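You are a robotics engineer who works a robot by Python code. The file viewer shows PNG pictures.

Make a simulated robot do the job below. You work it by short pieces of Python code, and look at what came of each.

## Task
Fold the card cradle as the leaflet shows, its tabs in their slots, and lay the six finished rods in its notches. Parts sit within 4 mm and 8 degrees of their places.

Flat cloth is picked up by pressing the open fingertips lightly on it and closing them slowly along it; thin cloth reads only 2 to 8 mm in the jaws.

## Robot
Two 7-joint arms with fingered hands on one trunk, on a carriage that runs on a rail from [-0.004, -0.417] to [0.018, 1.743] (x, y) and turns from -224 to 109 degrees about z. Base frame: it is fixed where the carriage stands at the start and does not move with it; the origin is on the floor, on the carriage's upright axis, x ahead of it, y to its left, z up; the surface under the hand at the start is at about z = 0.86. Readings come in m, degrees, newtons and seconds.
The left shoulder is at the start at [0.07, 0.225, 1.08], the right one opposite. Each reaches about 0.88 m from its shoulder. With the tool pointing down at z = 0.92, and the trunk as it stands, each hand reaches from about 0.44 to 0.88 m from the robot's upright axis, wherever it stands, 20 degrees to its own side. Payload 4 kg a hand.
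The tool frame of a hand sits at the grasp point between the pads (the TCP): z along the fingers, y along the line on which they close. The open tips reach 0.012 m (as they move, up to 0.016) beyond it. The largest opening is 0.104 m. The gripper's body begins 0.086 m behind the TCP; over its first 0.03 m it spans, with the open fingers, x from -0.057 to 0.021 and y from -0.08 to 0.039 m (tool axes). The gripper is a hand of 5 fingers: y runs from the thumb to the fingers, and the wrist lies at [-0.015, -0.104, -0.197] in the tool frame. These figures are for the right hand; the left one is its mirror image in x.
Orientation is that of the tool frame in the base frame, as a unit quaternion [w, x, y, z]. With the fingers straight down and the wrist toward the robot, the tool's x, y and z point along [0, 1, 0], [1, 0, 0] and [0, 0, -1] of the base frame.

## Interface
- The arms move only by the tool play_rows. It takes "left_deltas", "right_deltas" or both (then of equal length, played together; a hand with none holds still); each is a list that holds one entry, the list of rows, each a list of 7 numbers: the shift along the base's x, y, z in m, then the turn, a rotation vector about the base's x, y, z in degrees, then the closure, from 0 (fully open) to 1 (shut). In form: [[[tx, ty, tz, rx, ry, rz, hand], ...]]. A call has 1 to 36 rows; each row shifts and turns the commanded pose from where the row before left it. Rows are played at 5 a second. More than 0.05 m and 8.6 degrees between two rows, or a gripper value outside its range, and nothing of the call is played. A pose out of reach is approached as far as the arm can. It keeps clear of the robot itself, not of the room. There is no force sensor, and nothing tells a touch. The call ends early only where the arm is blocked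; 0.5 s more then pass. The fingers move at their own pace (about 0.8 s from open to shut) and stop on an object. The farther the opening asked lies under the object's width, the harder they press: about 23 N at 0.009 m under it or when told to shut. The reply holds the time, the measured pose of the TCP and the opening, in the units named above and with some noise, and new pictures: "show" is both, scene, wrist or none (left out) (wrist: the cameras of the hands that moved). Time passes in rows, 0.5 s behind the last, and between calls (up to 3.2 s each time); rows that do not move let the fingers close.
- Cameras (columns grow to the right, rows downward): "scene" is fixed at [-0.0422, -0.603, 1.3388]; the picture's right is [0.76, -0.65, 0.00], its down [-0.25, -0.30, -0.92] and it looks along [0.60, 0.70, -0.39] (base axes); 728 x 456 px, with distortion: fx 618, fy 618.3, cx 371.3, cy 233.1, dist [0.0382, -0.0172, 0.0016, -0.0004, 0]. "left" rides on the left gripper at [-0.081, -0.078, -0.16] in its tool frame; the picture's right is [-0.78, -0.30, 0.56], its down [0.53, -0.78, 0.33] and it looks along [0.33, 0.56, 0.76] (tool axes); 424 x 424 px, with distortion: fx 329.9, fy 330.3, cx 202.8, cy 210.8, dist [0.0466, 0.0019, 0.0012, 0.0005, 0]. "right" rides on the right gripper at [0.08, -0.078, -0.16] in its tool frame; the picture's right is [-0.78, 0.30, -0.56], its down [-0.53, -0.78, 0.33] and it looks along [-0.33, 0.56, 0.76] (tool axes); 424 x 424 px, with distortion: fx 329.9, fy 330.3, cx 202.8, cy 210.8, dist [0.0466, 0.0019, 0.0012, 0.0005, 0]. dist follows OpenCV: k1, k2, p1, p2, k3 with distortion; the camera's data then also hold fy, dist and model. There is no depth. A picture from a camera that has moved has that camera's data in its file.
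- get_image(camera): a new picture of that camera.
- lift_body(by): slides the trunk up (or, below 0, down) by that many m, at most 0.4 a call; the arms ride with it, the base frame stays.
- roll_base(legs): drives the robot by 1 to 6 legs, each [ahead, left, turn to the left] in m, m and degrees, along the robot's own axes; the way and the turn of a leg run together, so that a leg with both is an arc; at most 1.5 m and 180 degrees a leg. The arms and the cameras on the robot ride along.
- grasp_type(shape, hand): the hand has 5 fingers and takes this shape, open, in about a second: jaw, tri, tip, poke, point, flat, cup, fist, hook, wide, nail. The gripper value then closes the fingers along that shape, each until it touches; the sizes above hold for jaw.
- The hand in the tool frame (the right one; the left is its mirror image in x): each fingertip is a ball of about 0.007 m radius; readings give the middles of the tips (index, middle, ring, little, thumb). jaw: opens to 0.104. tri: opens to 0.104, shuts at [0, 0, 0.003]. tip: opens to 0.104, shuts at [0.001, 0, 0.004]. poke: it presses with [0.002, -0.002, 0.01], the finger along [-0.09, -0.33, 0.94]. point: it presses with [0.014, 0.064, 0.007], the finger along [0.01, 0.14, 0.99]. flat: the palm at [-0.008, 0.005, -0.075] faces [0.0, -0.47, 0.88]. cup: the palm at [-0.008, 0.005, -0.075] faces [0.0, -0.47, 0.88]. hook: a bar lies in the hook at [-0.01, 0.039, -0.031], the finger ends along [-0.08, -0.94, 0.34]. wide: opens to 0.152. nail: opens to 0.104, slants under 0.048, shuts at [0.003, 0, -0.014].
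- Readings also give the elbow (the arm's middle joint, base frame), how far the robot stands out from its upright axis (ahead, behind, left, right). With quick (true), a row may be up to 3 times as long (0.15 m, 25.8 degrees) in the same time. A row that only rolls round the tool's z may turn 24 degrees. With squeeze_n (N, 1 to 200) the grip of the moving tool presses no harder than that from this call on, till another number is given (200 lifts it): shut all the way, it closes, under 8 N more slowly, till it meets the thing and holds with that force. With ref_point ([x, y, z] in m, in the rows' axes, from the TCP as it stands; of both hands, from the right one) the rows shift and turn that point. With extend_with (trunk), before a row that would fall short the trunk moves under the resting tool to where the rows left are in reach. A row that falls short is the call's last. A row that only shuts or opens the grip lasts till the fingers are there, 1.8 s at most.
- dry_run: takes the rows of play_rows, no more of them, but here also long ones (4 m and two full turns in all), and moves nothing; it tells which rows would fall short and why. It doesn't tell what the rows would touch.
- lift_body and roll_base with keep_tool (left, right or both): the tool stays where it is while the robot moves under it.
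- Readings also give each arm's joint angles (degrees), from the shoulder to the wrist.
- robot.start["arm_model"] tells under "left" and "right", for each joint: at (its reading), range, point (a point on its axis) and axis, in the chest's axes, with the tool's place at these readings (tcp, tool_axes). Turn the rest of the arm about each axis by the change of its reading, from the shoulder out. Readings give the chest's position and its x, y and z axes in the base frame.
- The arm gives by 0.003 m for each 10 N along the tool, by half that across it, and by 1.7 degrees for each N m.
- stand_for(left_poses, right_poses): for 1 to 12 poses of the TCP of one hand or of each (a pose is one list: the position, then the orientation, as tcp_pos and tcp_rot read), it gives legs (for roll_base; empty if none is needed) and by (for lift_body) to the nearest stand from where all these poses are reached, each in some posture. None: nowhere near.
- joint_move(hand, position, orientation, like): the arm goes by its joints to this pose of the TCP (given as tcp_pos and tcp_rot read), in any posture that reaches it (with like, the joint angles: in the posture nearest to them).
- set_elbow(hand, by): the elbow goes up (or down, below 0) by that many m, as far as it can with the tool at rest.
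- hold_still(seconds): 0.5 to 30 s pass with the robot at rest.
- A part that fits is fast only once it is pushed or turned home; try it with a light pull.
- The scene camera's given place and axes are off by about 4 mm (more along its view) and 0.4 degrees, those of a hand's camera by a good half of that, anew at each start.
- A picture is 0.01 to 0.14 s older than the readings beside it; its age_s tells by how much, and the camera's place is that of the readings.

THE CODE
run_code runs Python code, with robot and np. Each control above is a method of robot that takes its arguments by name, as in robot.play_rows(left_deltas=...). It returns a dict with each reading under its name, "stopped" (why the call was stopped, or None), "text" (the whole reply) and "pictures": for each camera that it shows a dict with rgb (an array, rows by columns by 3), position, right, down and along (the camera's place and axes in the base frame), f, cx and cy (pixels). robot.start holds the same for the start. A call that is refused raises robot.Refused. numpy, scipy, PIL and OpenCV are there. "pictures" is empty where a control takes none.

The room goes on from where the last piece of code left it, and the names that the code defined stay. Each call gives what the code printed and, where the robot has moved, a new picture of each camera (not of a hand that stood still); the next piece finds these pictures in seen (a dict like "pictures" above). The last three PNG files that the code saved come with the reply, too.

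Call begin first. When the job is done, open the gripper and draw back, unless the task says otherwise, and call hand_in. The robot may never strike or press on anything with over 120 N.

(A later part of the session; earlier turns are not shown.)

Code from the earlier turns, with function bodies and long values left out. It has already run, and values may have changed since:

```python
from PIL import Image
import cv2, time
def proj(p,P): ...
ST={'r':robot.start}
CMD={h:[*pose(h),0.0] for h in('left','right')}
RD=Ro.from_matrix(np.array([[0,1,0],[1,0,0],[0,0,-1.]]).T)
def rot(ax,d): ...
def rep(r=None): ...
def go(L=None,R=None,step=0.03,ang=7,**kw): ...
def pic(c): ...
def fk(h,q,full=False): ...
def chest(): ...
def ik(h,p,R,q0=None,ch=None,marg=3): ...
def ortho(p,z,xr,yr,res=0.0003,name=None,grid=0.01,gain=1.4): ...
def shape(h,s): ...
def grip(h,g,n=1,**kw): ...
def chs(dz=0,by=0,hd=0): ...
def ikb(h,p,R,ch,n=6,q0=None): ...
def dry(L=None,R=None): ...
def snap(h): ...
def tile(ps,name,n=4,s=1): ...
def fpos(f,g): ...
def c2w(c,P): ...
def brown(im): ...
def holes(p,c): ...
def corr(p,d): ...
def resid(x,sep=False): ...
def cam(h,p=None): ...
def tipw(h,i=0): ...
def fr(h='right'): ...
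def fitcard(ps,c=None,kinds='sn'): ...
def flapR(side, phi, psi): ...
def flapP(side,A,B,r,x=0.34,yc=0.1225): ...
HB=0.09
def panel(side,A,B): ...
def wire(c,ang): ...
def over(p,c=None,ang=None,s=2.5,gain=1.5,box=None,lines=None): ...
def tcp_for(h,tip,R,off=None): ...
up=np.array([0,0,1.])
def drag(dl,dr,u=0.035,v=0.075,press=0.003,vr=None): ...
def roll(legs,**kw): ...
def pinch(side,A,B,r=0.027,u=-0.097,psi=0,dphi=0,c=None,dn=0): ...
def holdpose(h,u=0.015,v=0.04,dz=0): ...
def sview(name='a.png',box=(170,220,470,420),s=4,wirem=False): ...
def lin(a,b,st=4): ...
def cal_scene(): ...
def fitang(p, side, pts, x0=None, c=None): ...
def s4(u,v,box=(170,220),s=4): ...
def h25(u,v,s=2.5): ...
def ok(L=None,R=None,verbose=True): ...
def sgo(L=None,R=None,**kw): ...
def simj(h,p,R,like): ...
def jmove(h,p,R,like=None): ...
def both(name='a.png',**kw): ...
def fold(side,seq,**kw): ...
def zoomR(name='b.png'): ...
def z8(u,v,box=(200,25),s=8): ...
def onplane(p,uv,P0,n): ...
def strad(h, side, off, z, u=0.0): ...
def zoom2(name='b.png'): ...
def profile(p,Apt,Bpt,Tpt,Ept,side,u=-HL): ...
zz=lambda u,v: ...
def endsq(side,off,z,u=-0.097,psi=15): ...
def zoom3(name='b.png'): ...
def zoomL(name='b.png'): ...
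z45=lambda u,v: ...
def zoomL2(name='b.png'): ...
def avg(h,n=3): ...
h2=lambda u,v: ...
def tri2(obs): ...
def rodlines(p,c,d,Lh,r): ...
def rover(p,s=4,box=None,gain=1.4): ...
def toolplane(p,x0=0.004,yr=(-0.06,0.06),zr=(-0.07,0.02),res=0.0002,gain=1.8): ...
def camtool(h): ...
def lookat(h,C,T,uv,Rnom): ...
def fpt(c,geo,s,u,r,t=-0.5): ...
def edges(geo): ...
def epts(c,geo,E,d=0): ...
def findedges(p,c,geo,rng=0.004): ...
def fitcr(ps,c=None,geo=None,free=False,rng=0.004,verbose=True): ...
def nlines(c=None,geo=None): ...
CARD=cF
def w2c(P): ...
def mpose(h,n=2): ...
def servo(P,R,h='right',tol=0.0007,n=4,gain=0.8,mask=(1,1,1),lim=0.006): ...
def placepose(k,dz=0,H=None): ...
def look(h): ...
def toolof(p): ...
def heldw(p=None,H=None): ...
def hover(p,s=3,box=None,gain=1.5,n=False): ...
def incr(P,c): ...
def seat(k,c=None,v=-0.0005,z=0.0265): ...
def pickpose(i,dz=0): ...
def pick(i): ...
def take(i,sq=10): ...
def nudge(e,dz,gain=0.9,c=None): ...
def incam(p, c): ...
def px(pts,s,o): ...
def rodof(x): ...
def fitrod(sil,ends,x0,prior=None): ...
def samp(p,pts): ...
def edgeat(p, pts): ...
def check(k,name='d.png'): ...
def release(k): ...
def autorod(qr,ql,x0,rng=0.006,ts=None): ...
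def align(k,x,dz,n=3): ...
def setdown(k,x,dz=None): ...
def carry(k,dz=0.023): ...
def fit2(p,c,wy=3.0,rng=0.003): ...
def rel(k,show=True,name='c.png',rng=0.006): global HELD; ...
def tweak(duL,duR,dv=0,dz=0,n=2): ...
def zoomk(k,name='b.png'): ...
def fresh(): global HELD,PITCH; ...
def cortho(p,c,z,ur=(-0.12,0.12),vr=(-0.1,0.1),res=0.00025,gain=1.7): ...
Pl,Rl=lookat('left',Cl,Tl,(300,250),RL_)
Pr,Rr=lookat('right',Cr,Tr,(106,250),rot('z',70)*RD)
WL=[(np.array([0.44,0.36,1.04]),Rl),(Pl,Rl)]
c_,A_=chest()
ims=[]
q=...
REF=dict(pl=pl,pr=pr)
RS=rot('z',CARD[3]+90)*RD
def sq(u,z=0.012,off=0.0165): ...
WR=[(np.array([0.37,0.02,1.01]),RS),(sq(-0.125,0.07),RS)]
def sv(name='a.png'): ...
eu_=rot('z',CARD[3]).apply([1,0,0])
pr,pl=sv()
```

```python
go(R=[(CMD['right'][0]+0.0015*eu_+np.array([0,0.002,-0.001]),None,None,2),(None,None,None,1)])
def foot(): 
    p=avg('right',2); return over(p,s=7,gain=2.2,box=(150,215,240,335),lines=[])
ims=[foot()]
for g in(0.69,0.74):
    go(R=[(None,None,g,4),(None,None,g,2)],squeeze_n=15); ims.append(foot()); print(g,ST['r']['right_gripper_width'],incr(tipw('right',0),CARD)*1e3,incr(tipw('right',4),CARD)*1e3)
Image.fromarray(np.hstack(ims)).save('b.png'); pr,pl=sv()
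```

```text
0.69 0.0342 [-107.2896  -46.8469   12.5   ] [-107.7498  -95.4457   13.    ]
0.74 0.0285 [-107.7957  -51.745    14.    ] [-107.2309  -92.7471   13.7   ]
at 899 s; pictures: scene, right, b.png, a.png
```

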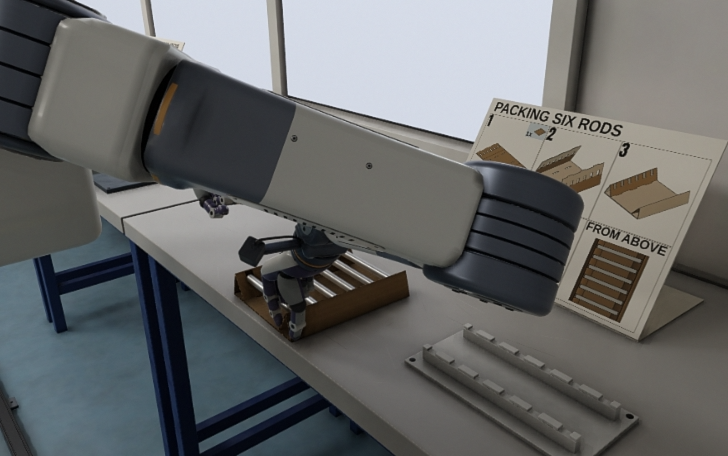

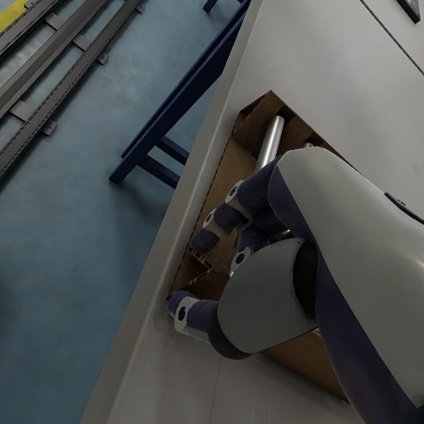

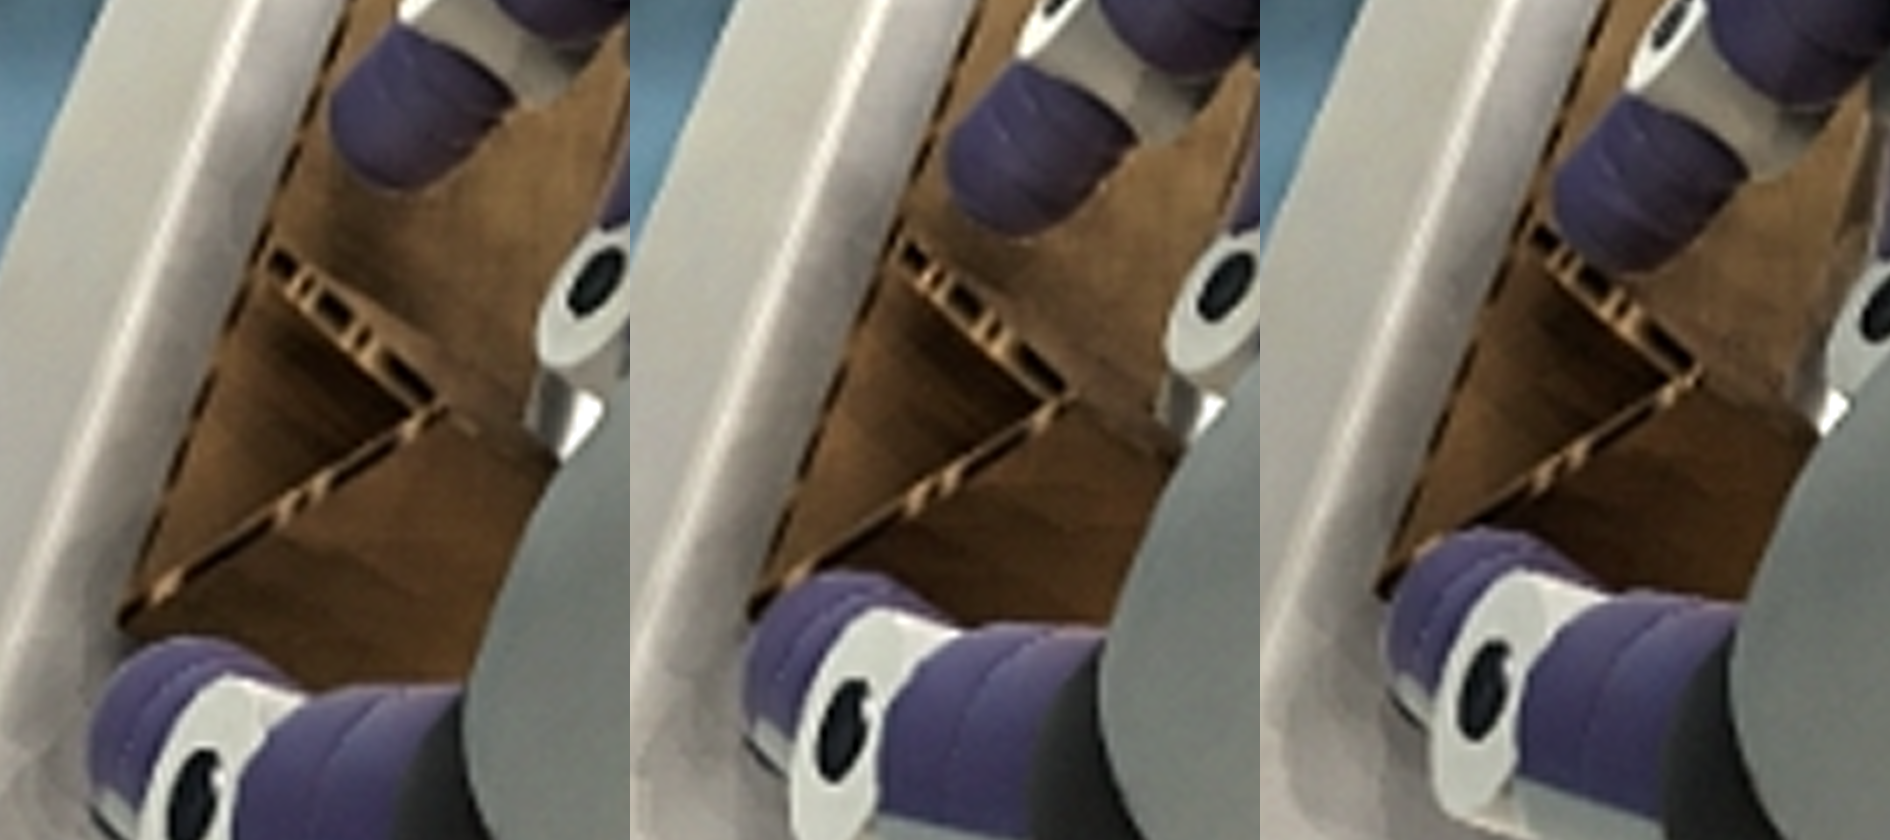

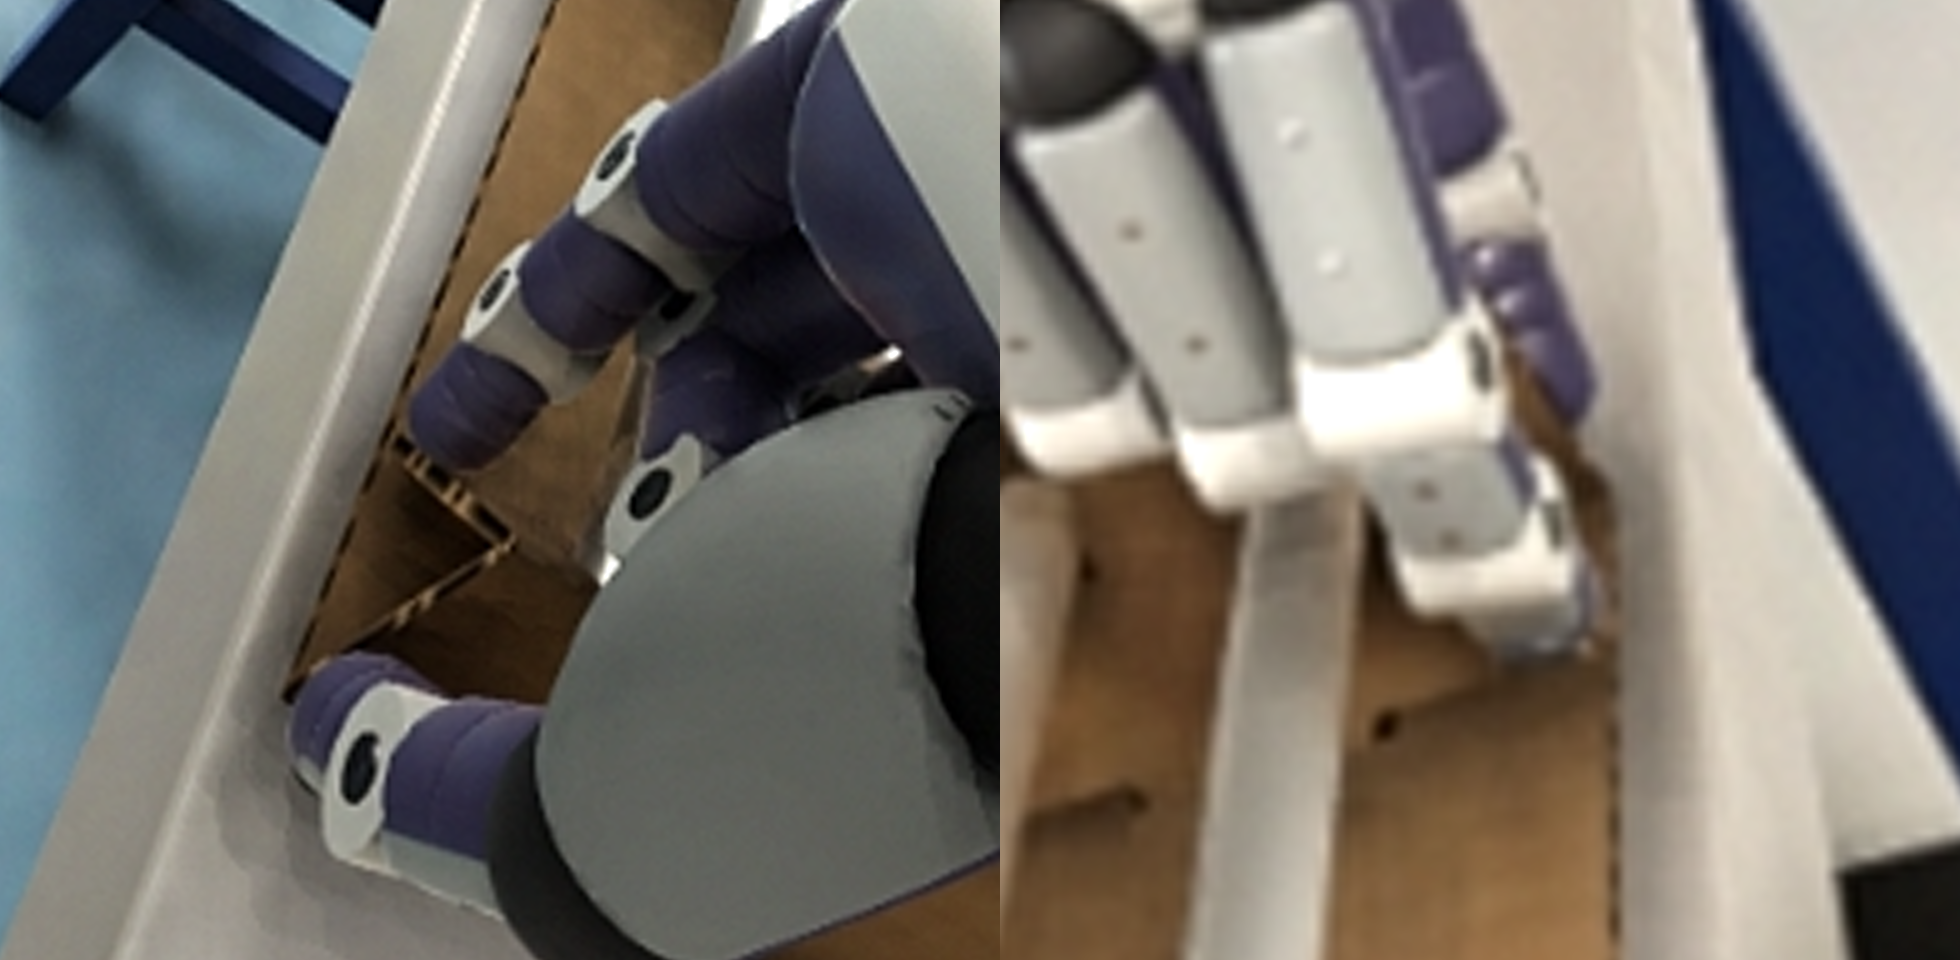

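```python
ims=[foot()]
for g in(0.775,0.81):
    go(R=[(CMD['right'][0]-0.0007*up,None,g,3),(None,None,g,2)],squeeze_n=18); ims.append(foot()); print(g,ST['r']['right_gripper_width'],incr(tipw('right',0),CARD)*1e3,incr(tipw('right',4),CARD)*1e3)
Image.fromarray(np.hstack(ims)).save('b.png'); pr,pl=sv()
```

```text
0.775 0.0264 [-107.9018  -53.4247   13.3   ] [-106.7294  -92.1288   13.2   ]
0.81 0.0251 [-107.8637  -55.4087   12.3   ] [-107.0824  -91.4115   12.2   ]
at 902 s; pictures: scene, right, b.png, a.png
```

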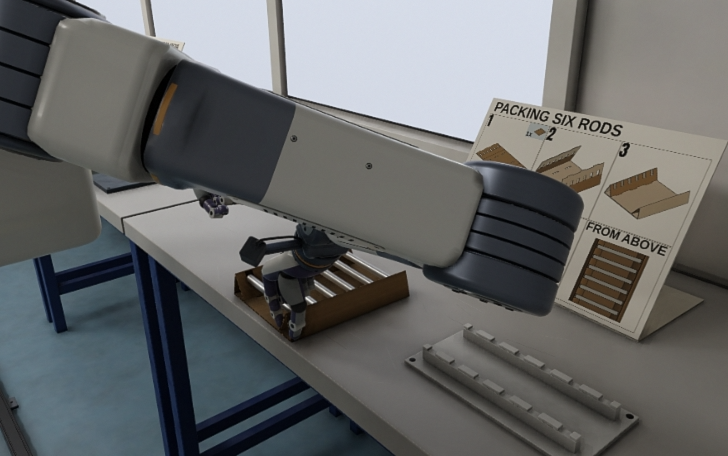

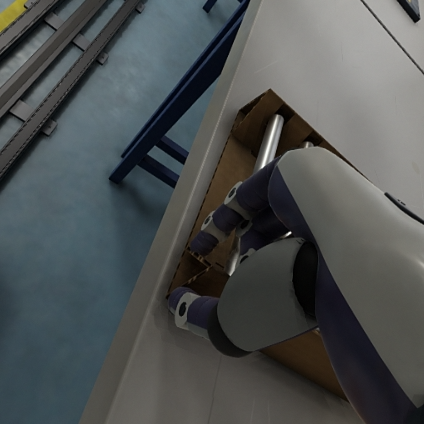

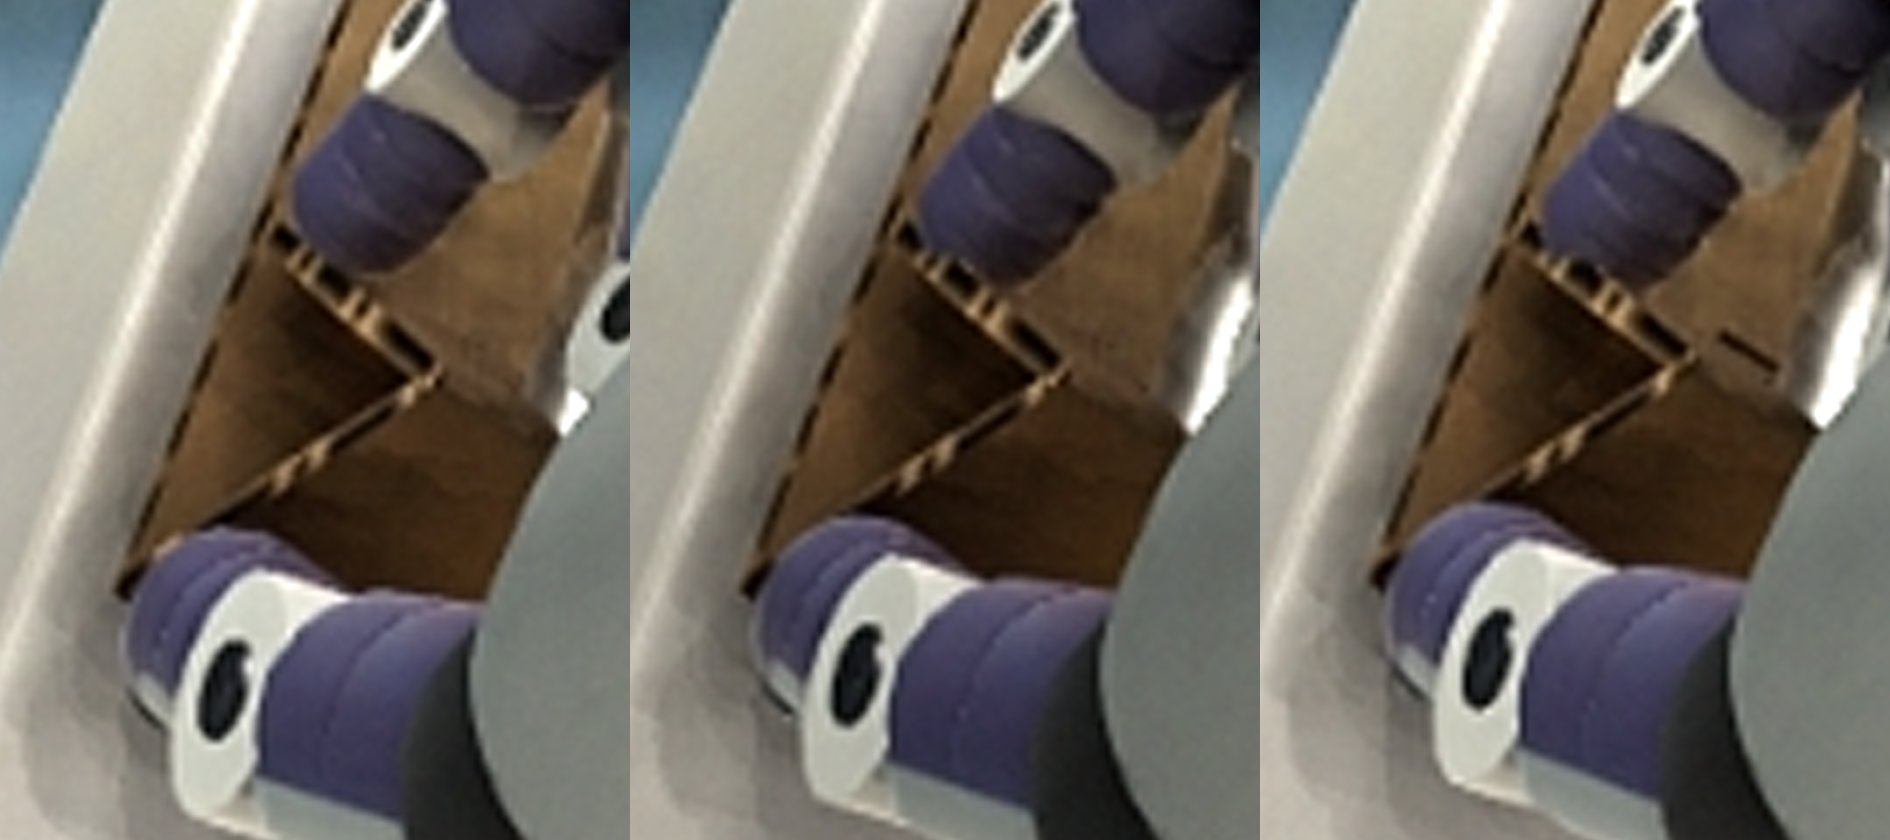

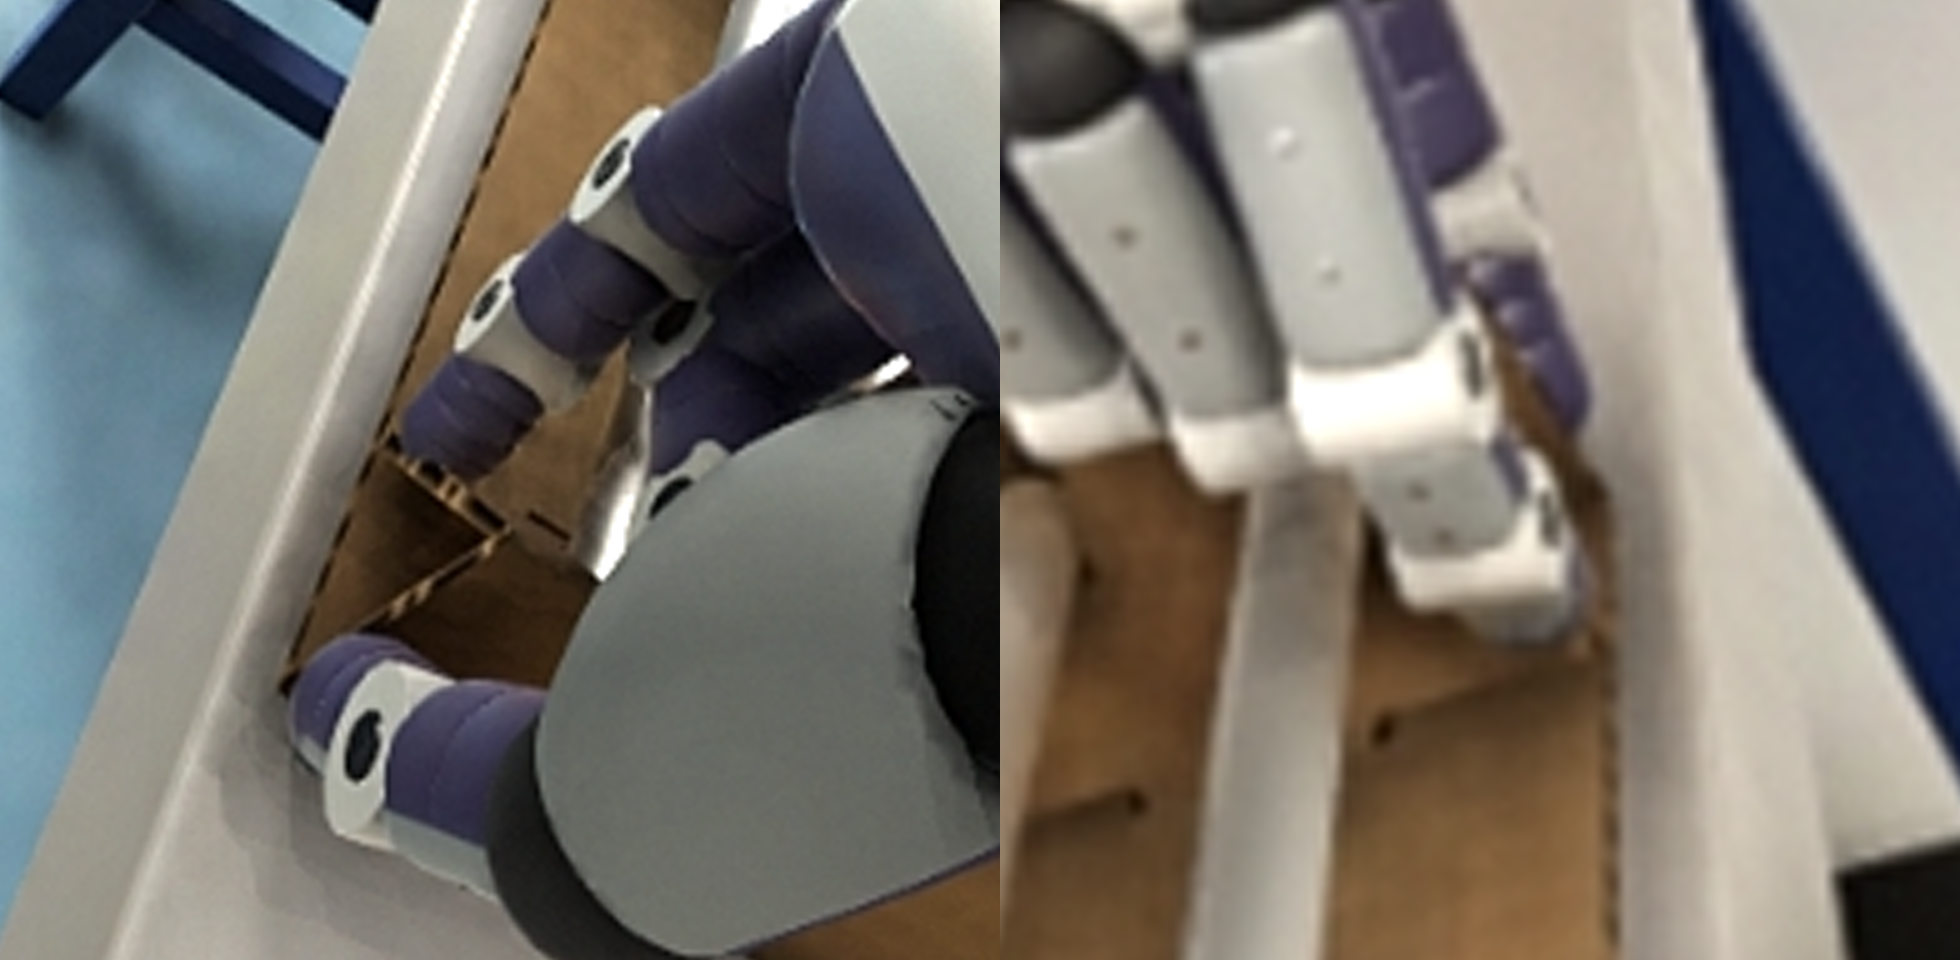

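```python
go(R=[(None,None,0.74,4),(None,None,0.66,4),(None,None,0.56,3)]); ims=[foot()]
go(R=[(CMD['right'][0]-0.022*eu_+0.002*up,None)],step=0.004); ims.append(foot())
go(R=[(CMD['right'][0]+0.06*up,None)],step=0.012); sgo(R=[(np.array([0.37,0.0,1.02]),RS),(None,None,None,2)])
Image.fromarray(np.hstack(ims)).save('b.png')
pl=avg('left',4); ims=[]
for p in (REF['pl'],pl):
    q=proj(p,[c2w(CARD,[-0.09,-0.062,0.012])])[0]; x0=int(np.clip(q[0]-48,0,424-96)); y0=int(q[1]-48)
    ims.append(over(p,s=10,gain=2.2,box=(x0,y0,x0+96,y0+96),lines=[]))
Image.fromarray(np.hstack(ims)).save('a.png')
```

```text
at 909 s; pictures: scene, right, b.png, a.png
```

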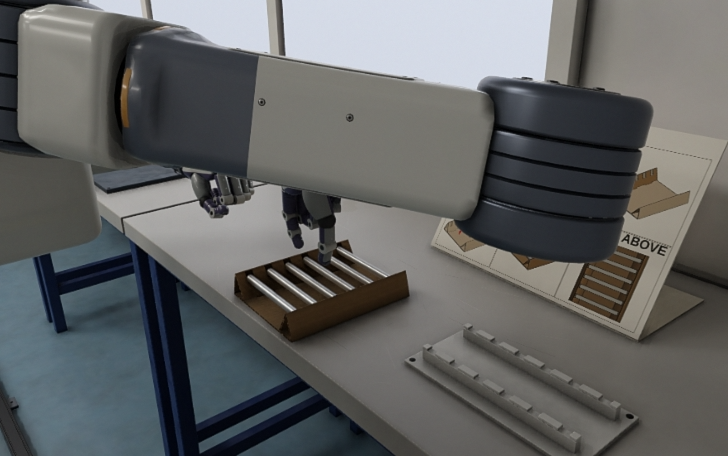

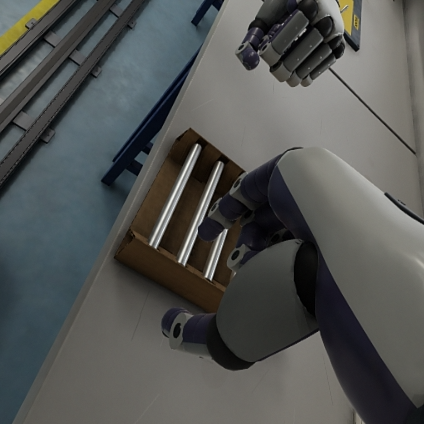

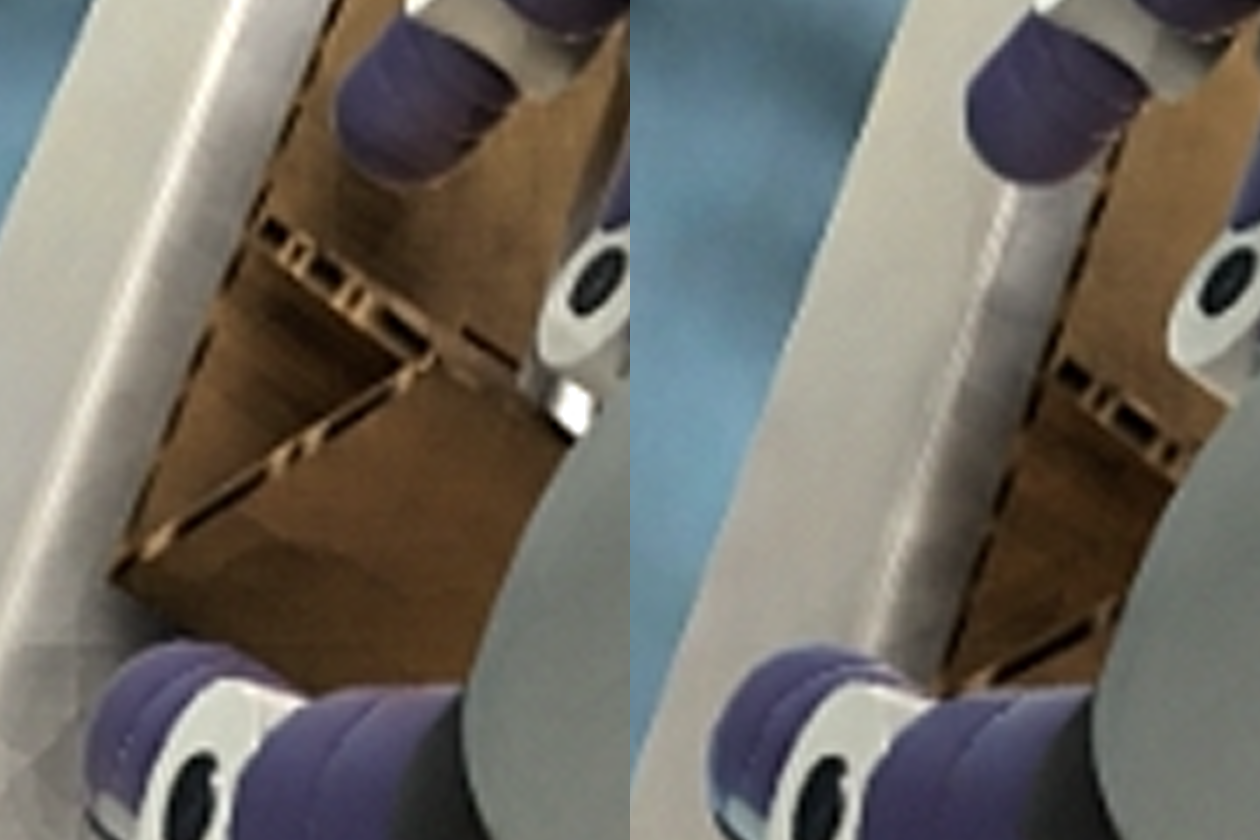

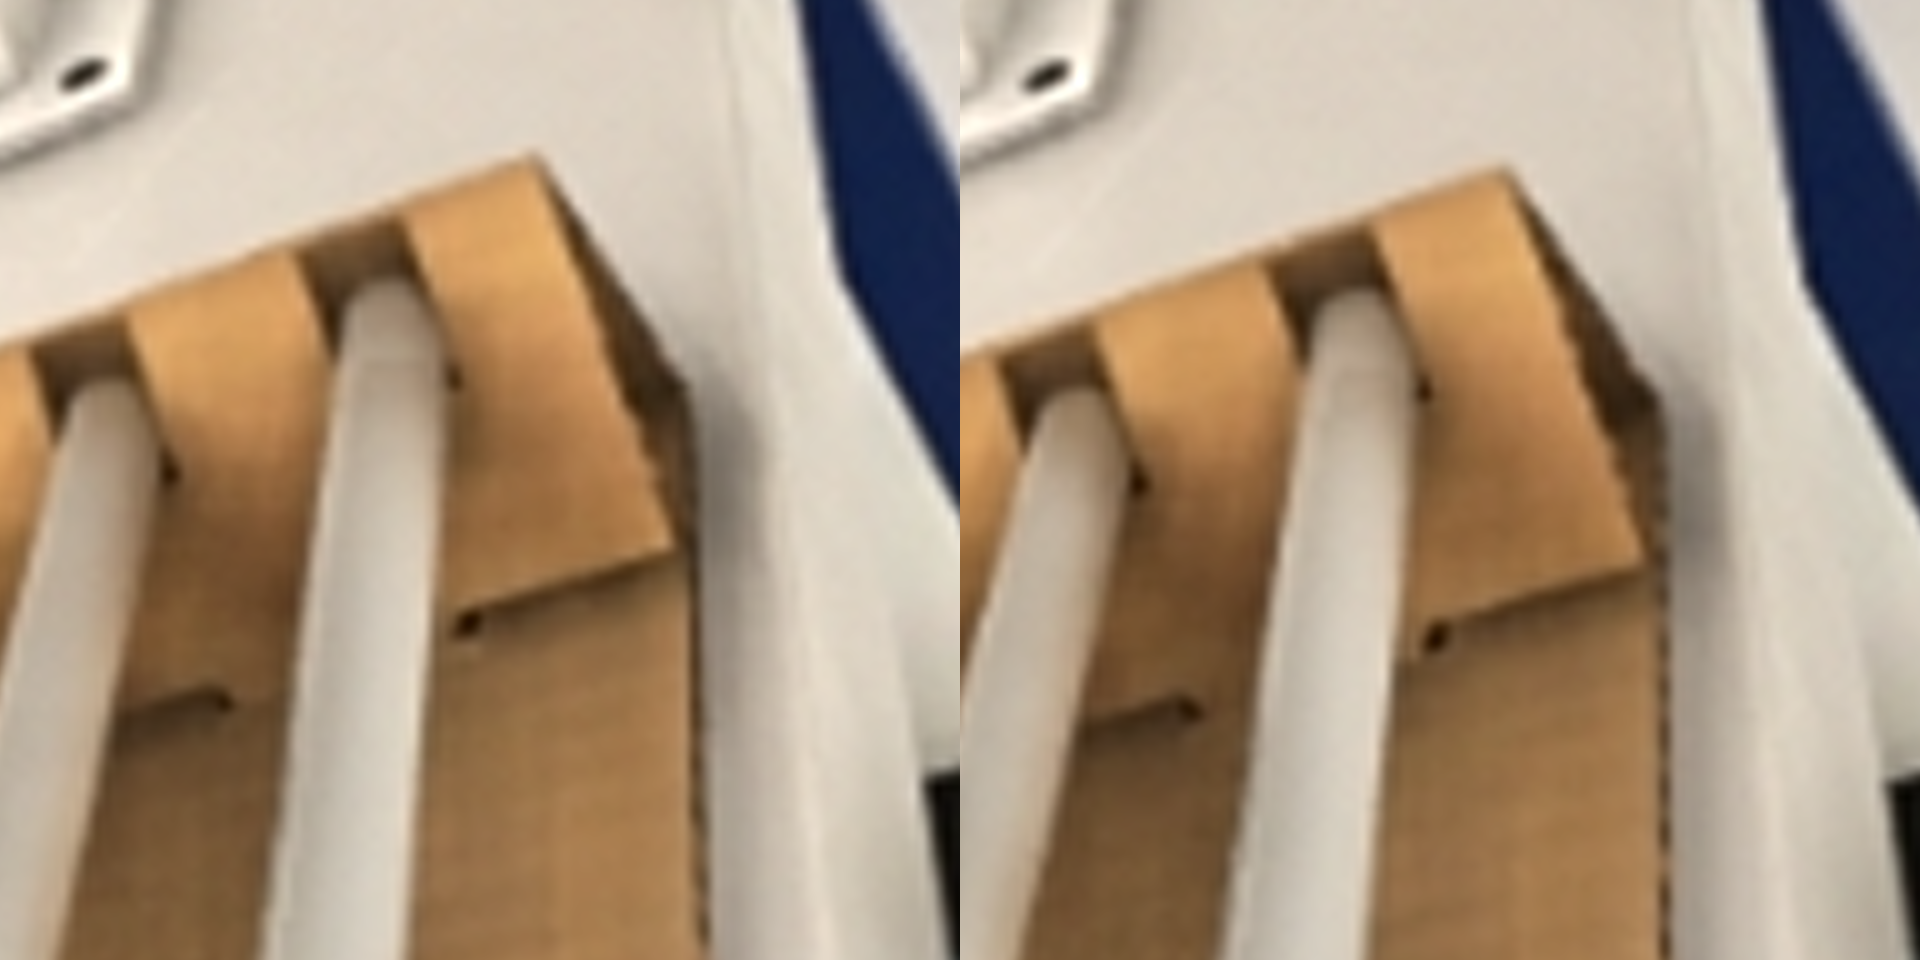

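```python
sgo(L=[(np.array([0.44,0.36,1.04]),Rl)]); shape('right','fist')
sgo(R=[(np.array([0.44,-0.05,1.05]),rot('z',40)*RD),(np.array([0.44,0.03,1.04]),RD)])
ST['r']=robot.hold_still(seconds=15)
TV=[]
for xx,uv in((0.47,(110,175)),(0.40,(135,215))):
    P,R=lookat('right',[xx-0.06,0.125,1.19],[xx,0.123,0.885],uv,RD)
    sgo(R=[(P,R),(None,None,None,2)]); p=avg('right',4); TV.append(p); print(P,incr(p['position'],CARD))
ims=[]
for p in TV:
    c,n=fit2(p,CARD+[0,0.001,0,-0.8],0.5,0.004); print(c,n)
    im=cortho(p,c,0.0265,gain=1.8)
    for v in(-0.075,0,0.075): cv2.line(im,(int((0.1-v)/0.00025),0),(int((0.1-v)/0.00025),960),(0,255,0),1)
    ims.append(im)
Image.fromarray(np.hstack(ims)).save('a.png')
```

```text
[0.4241 0.0536 1.0067] [-0.0635 -0.0029  0.326 ]
[0.3658 0.0767 1.0005] [-0.1316 -0.0082  0.3264]
[ 0.4732  0.1254  0.8636 -3.4119] 37
[ 0.4739  0.123   0.8636 -3.4398] 35
at 933 s; pictures: scene, right, left, a.png
```

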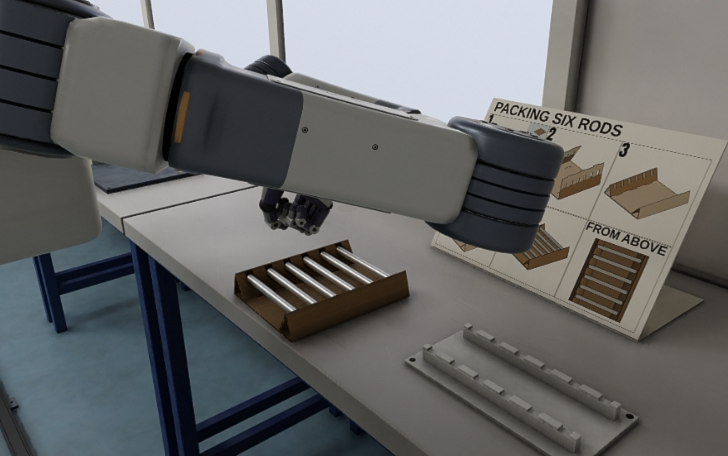

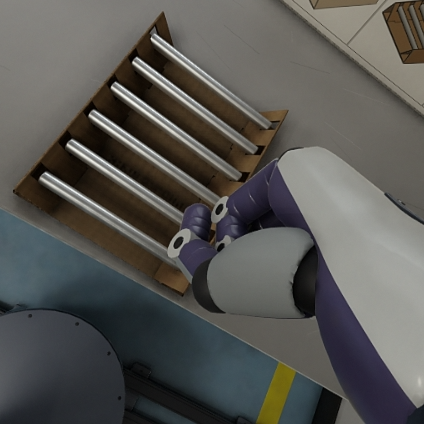

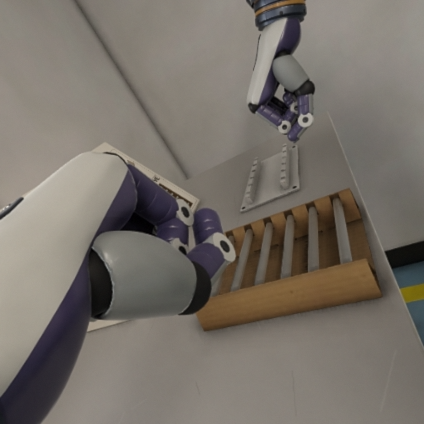

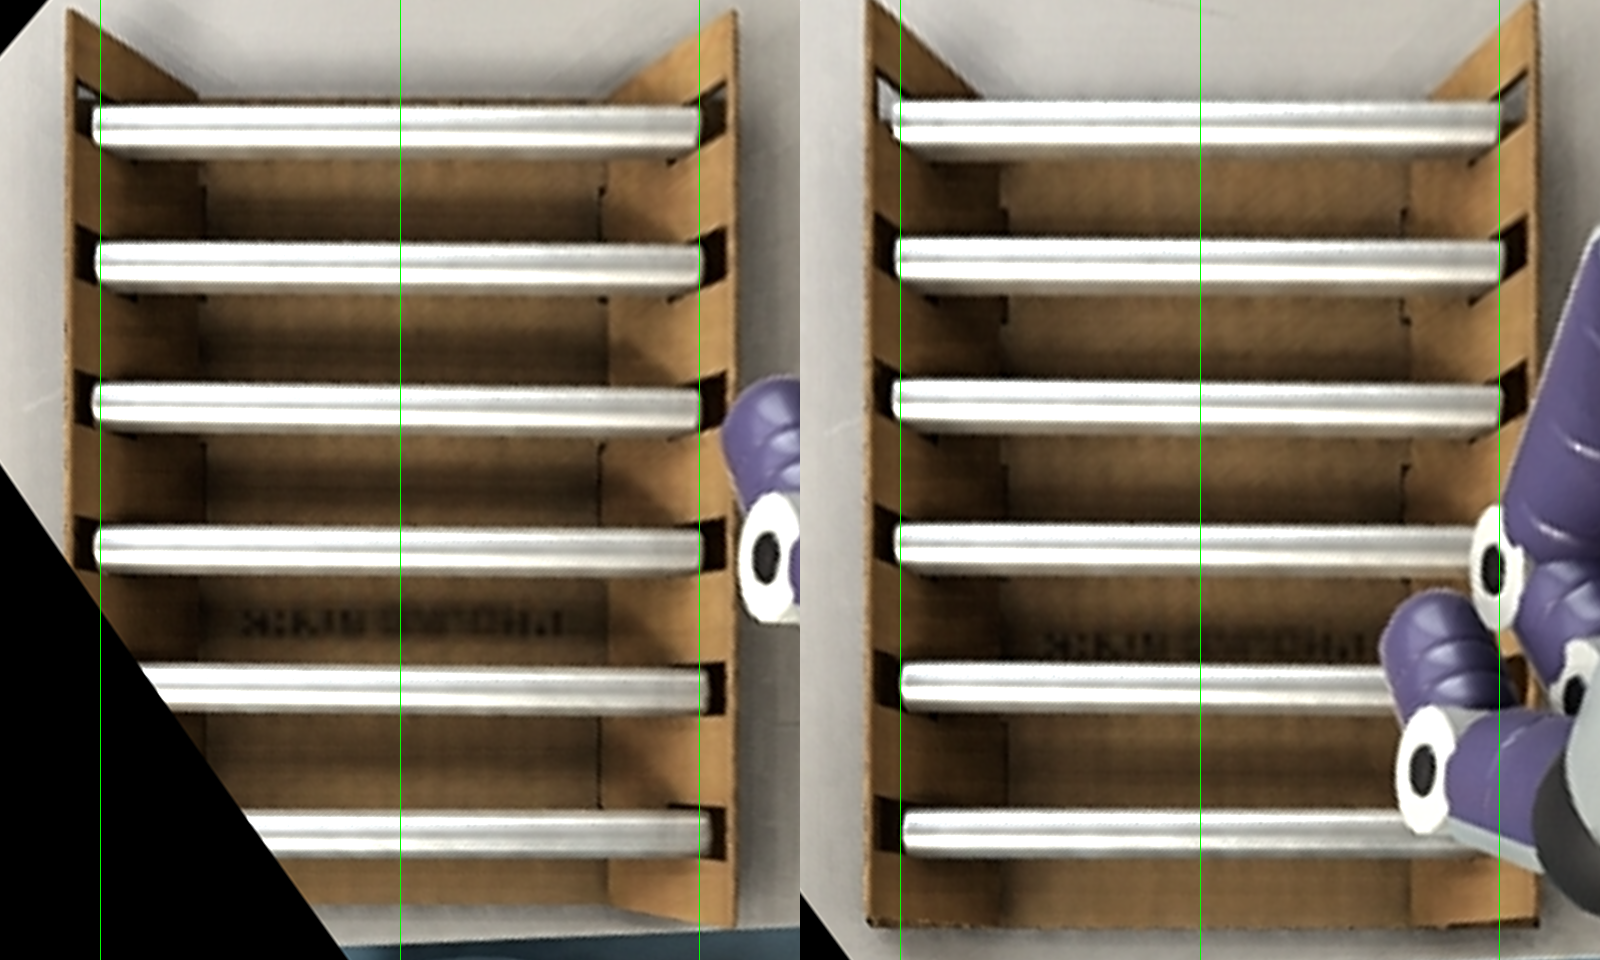

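```python
sgo(R=[(np.array([0.42,0.03,1.06]),RD),(np.array([0.46,-0.10,1.12]),rot('z',15)*RD)],L=[(np.array([0.44,0.42,1.12]),Rl)])
shape('right','jaw'); shape('left','jaw'); ST['r']=robot.hold_still(seconds=5); rep()
ps=avg('scene',3); Image.fromarray(over(ps,s=5,gain=1.6,box=(215,220,435,355),lines=[])).save('a.png')
```

```text
left [0.4392 0.4167 1.1194] err mm [-0.8 -3.3 -0.6] deg [ 0.4 -0.1 -0.2] w 0.0977 J [13.8, 63.2, -0.5, 94.4, 135.6, -84.9, -63.8]
right [ 0.4614 -0.1032  1.1204] err mm [ 1.4 -3.2  0.4] deg [ 0.   0.3 -0.1] w 0.0958 J [84.2, 65.9, -75.6, 133.7, 65.0, -76.0, 54.6]
t 942.6 stopped None
at 944 s; pictures: scene, right, left, a.png
```

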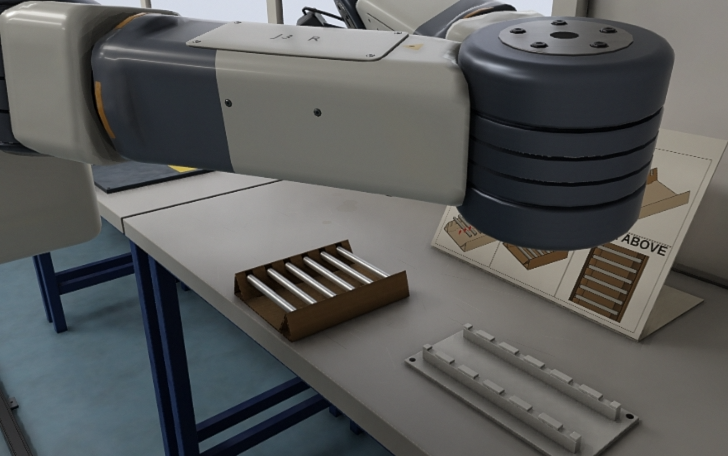

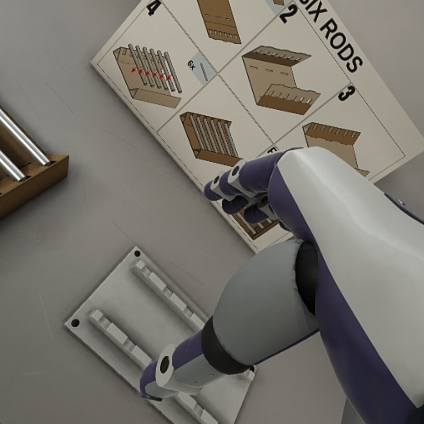

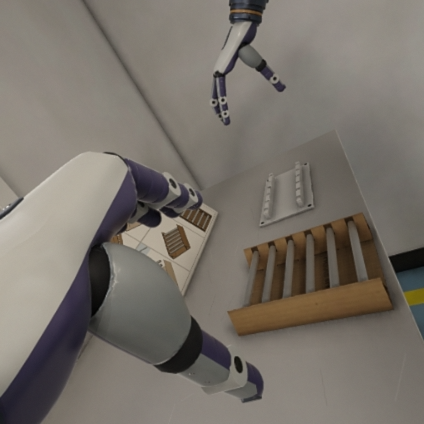

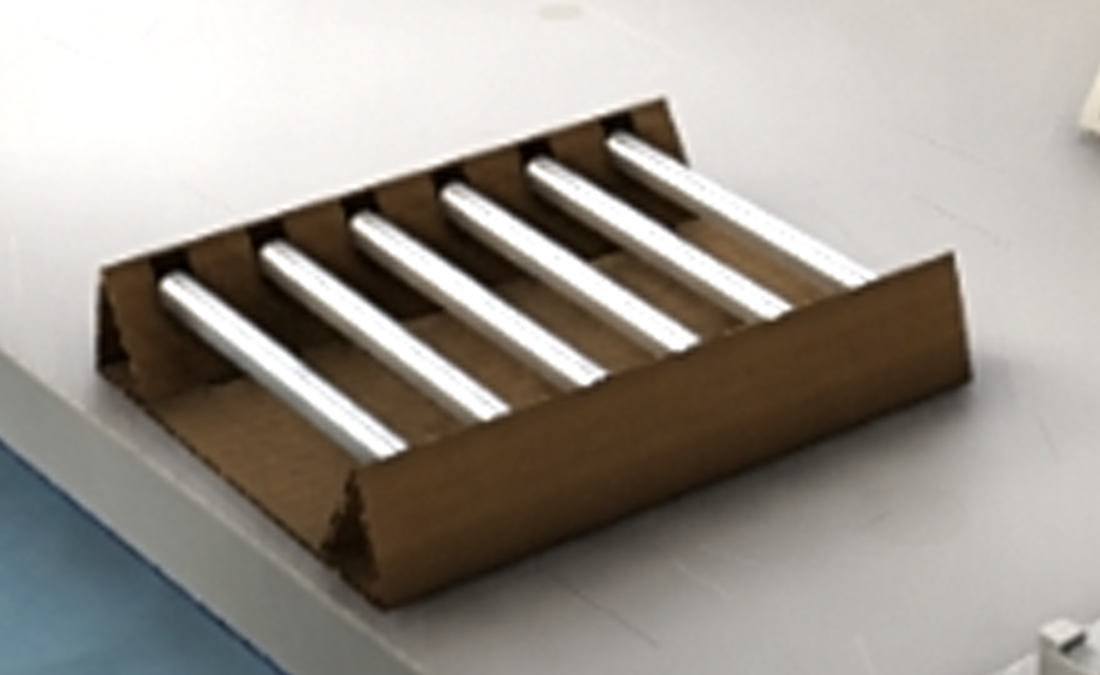

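Request:
hand_in()

```text
Handed in.
```

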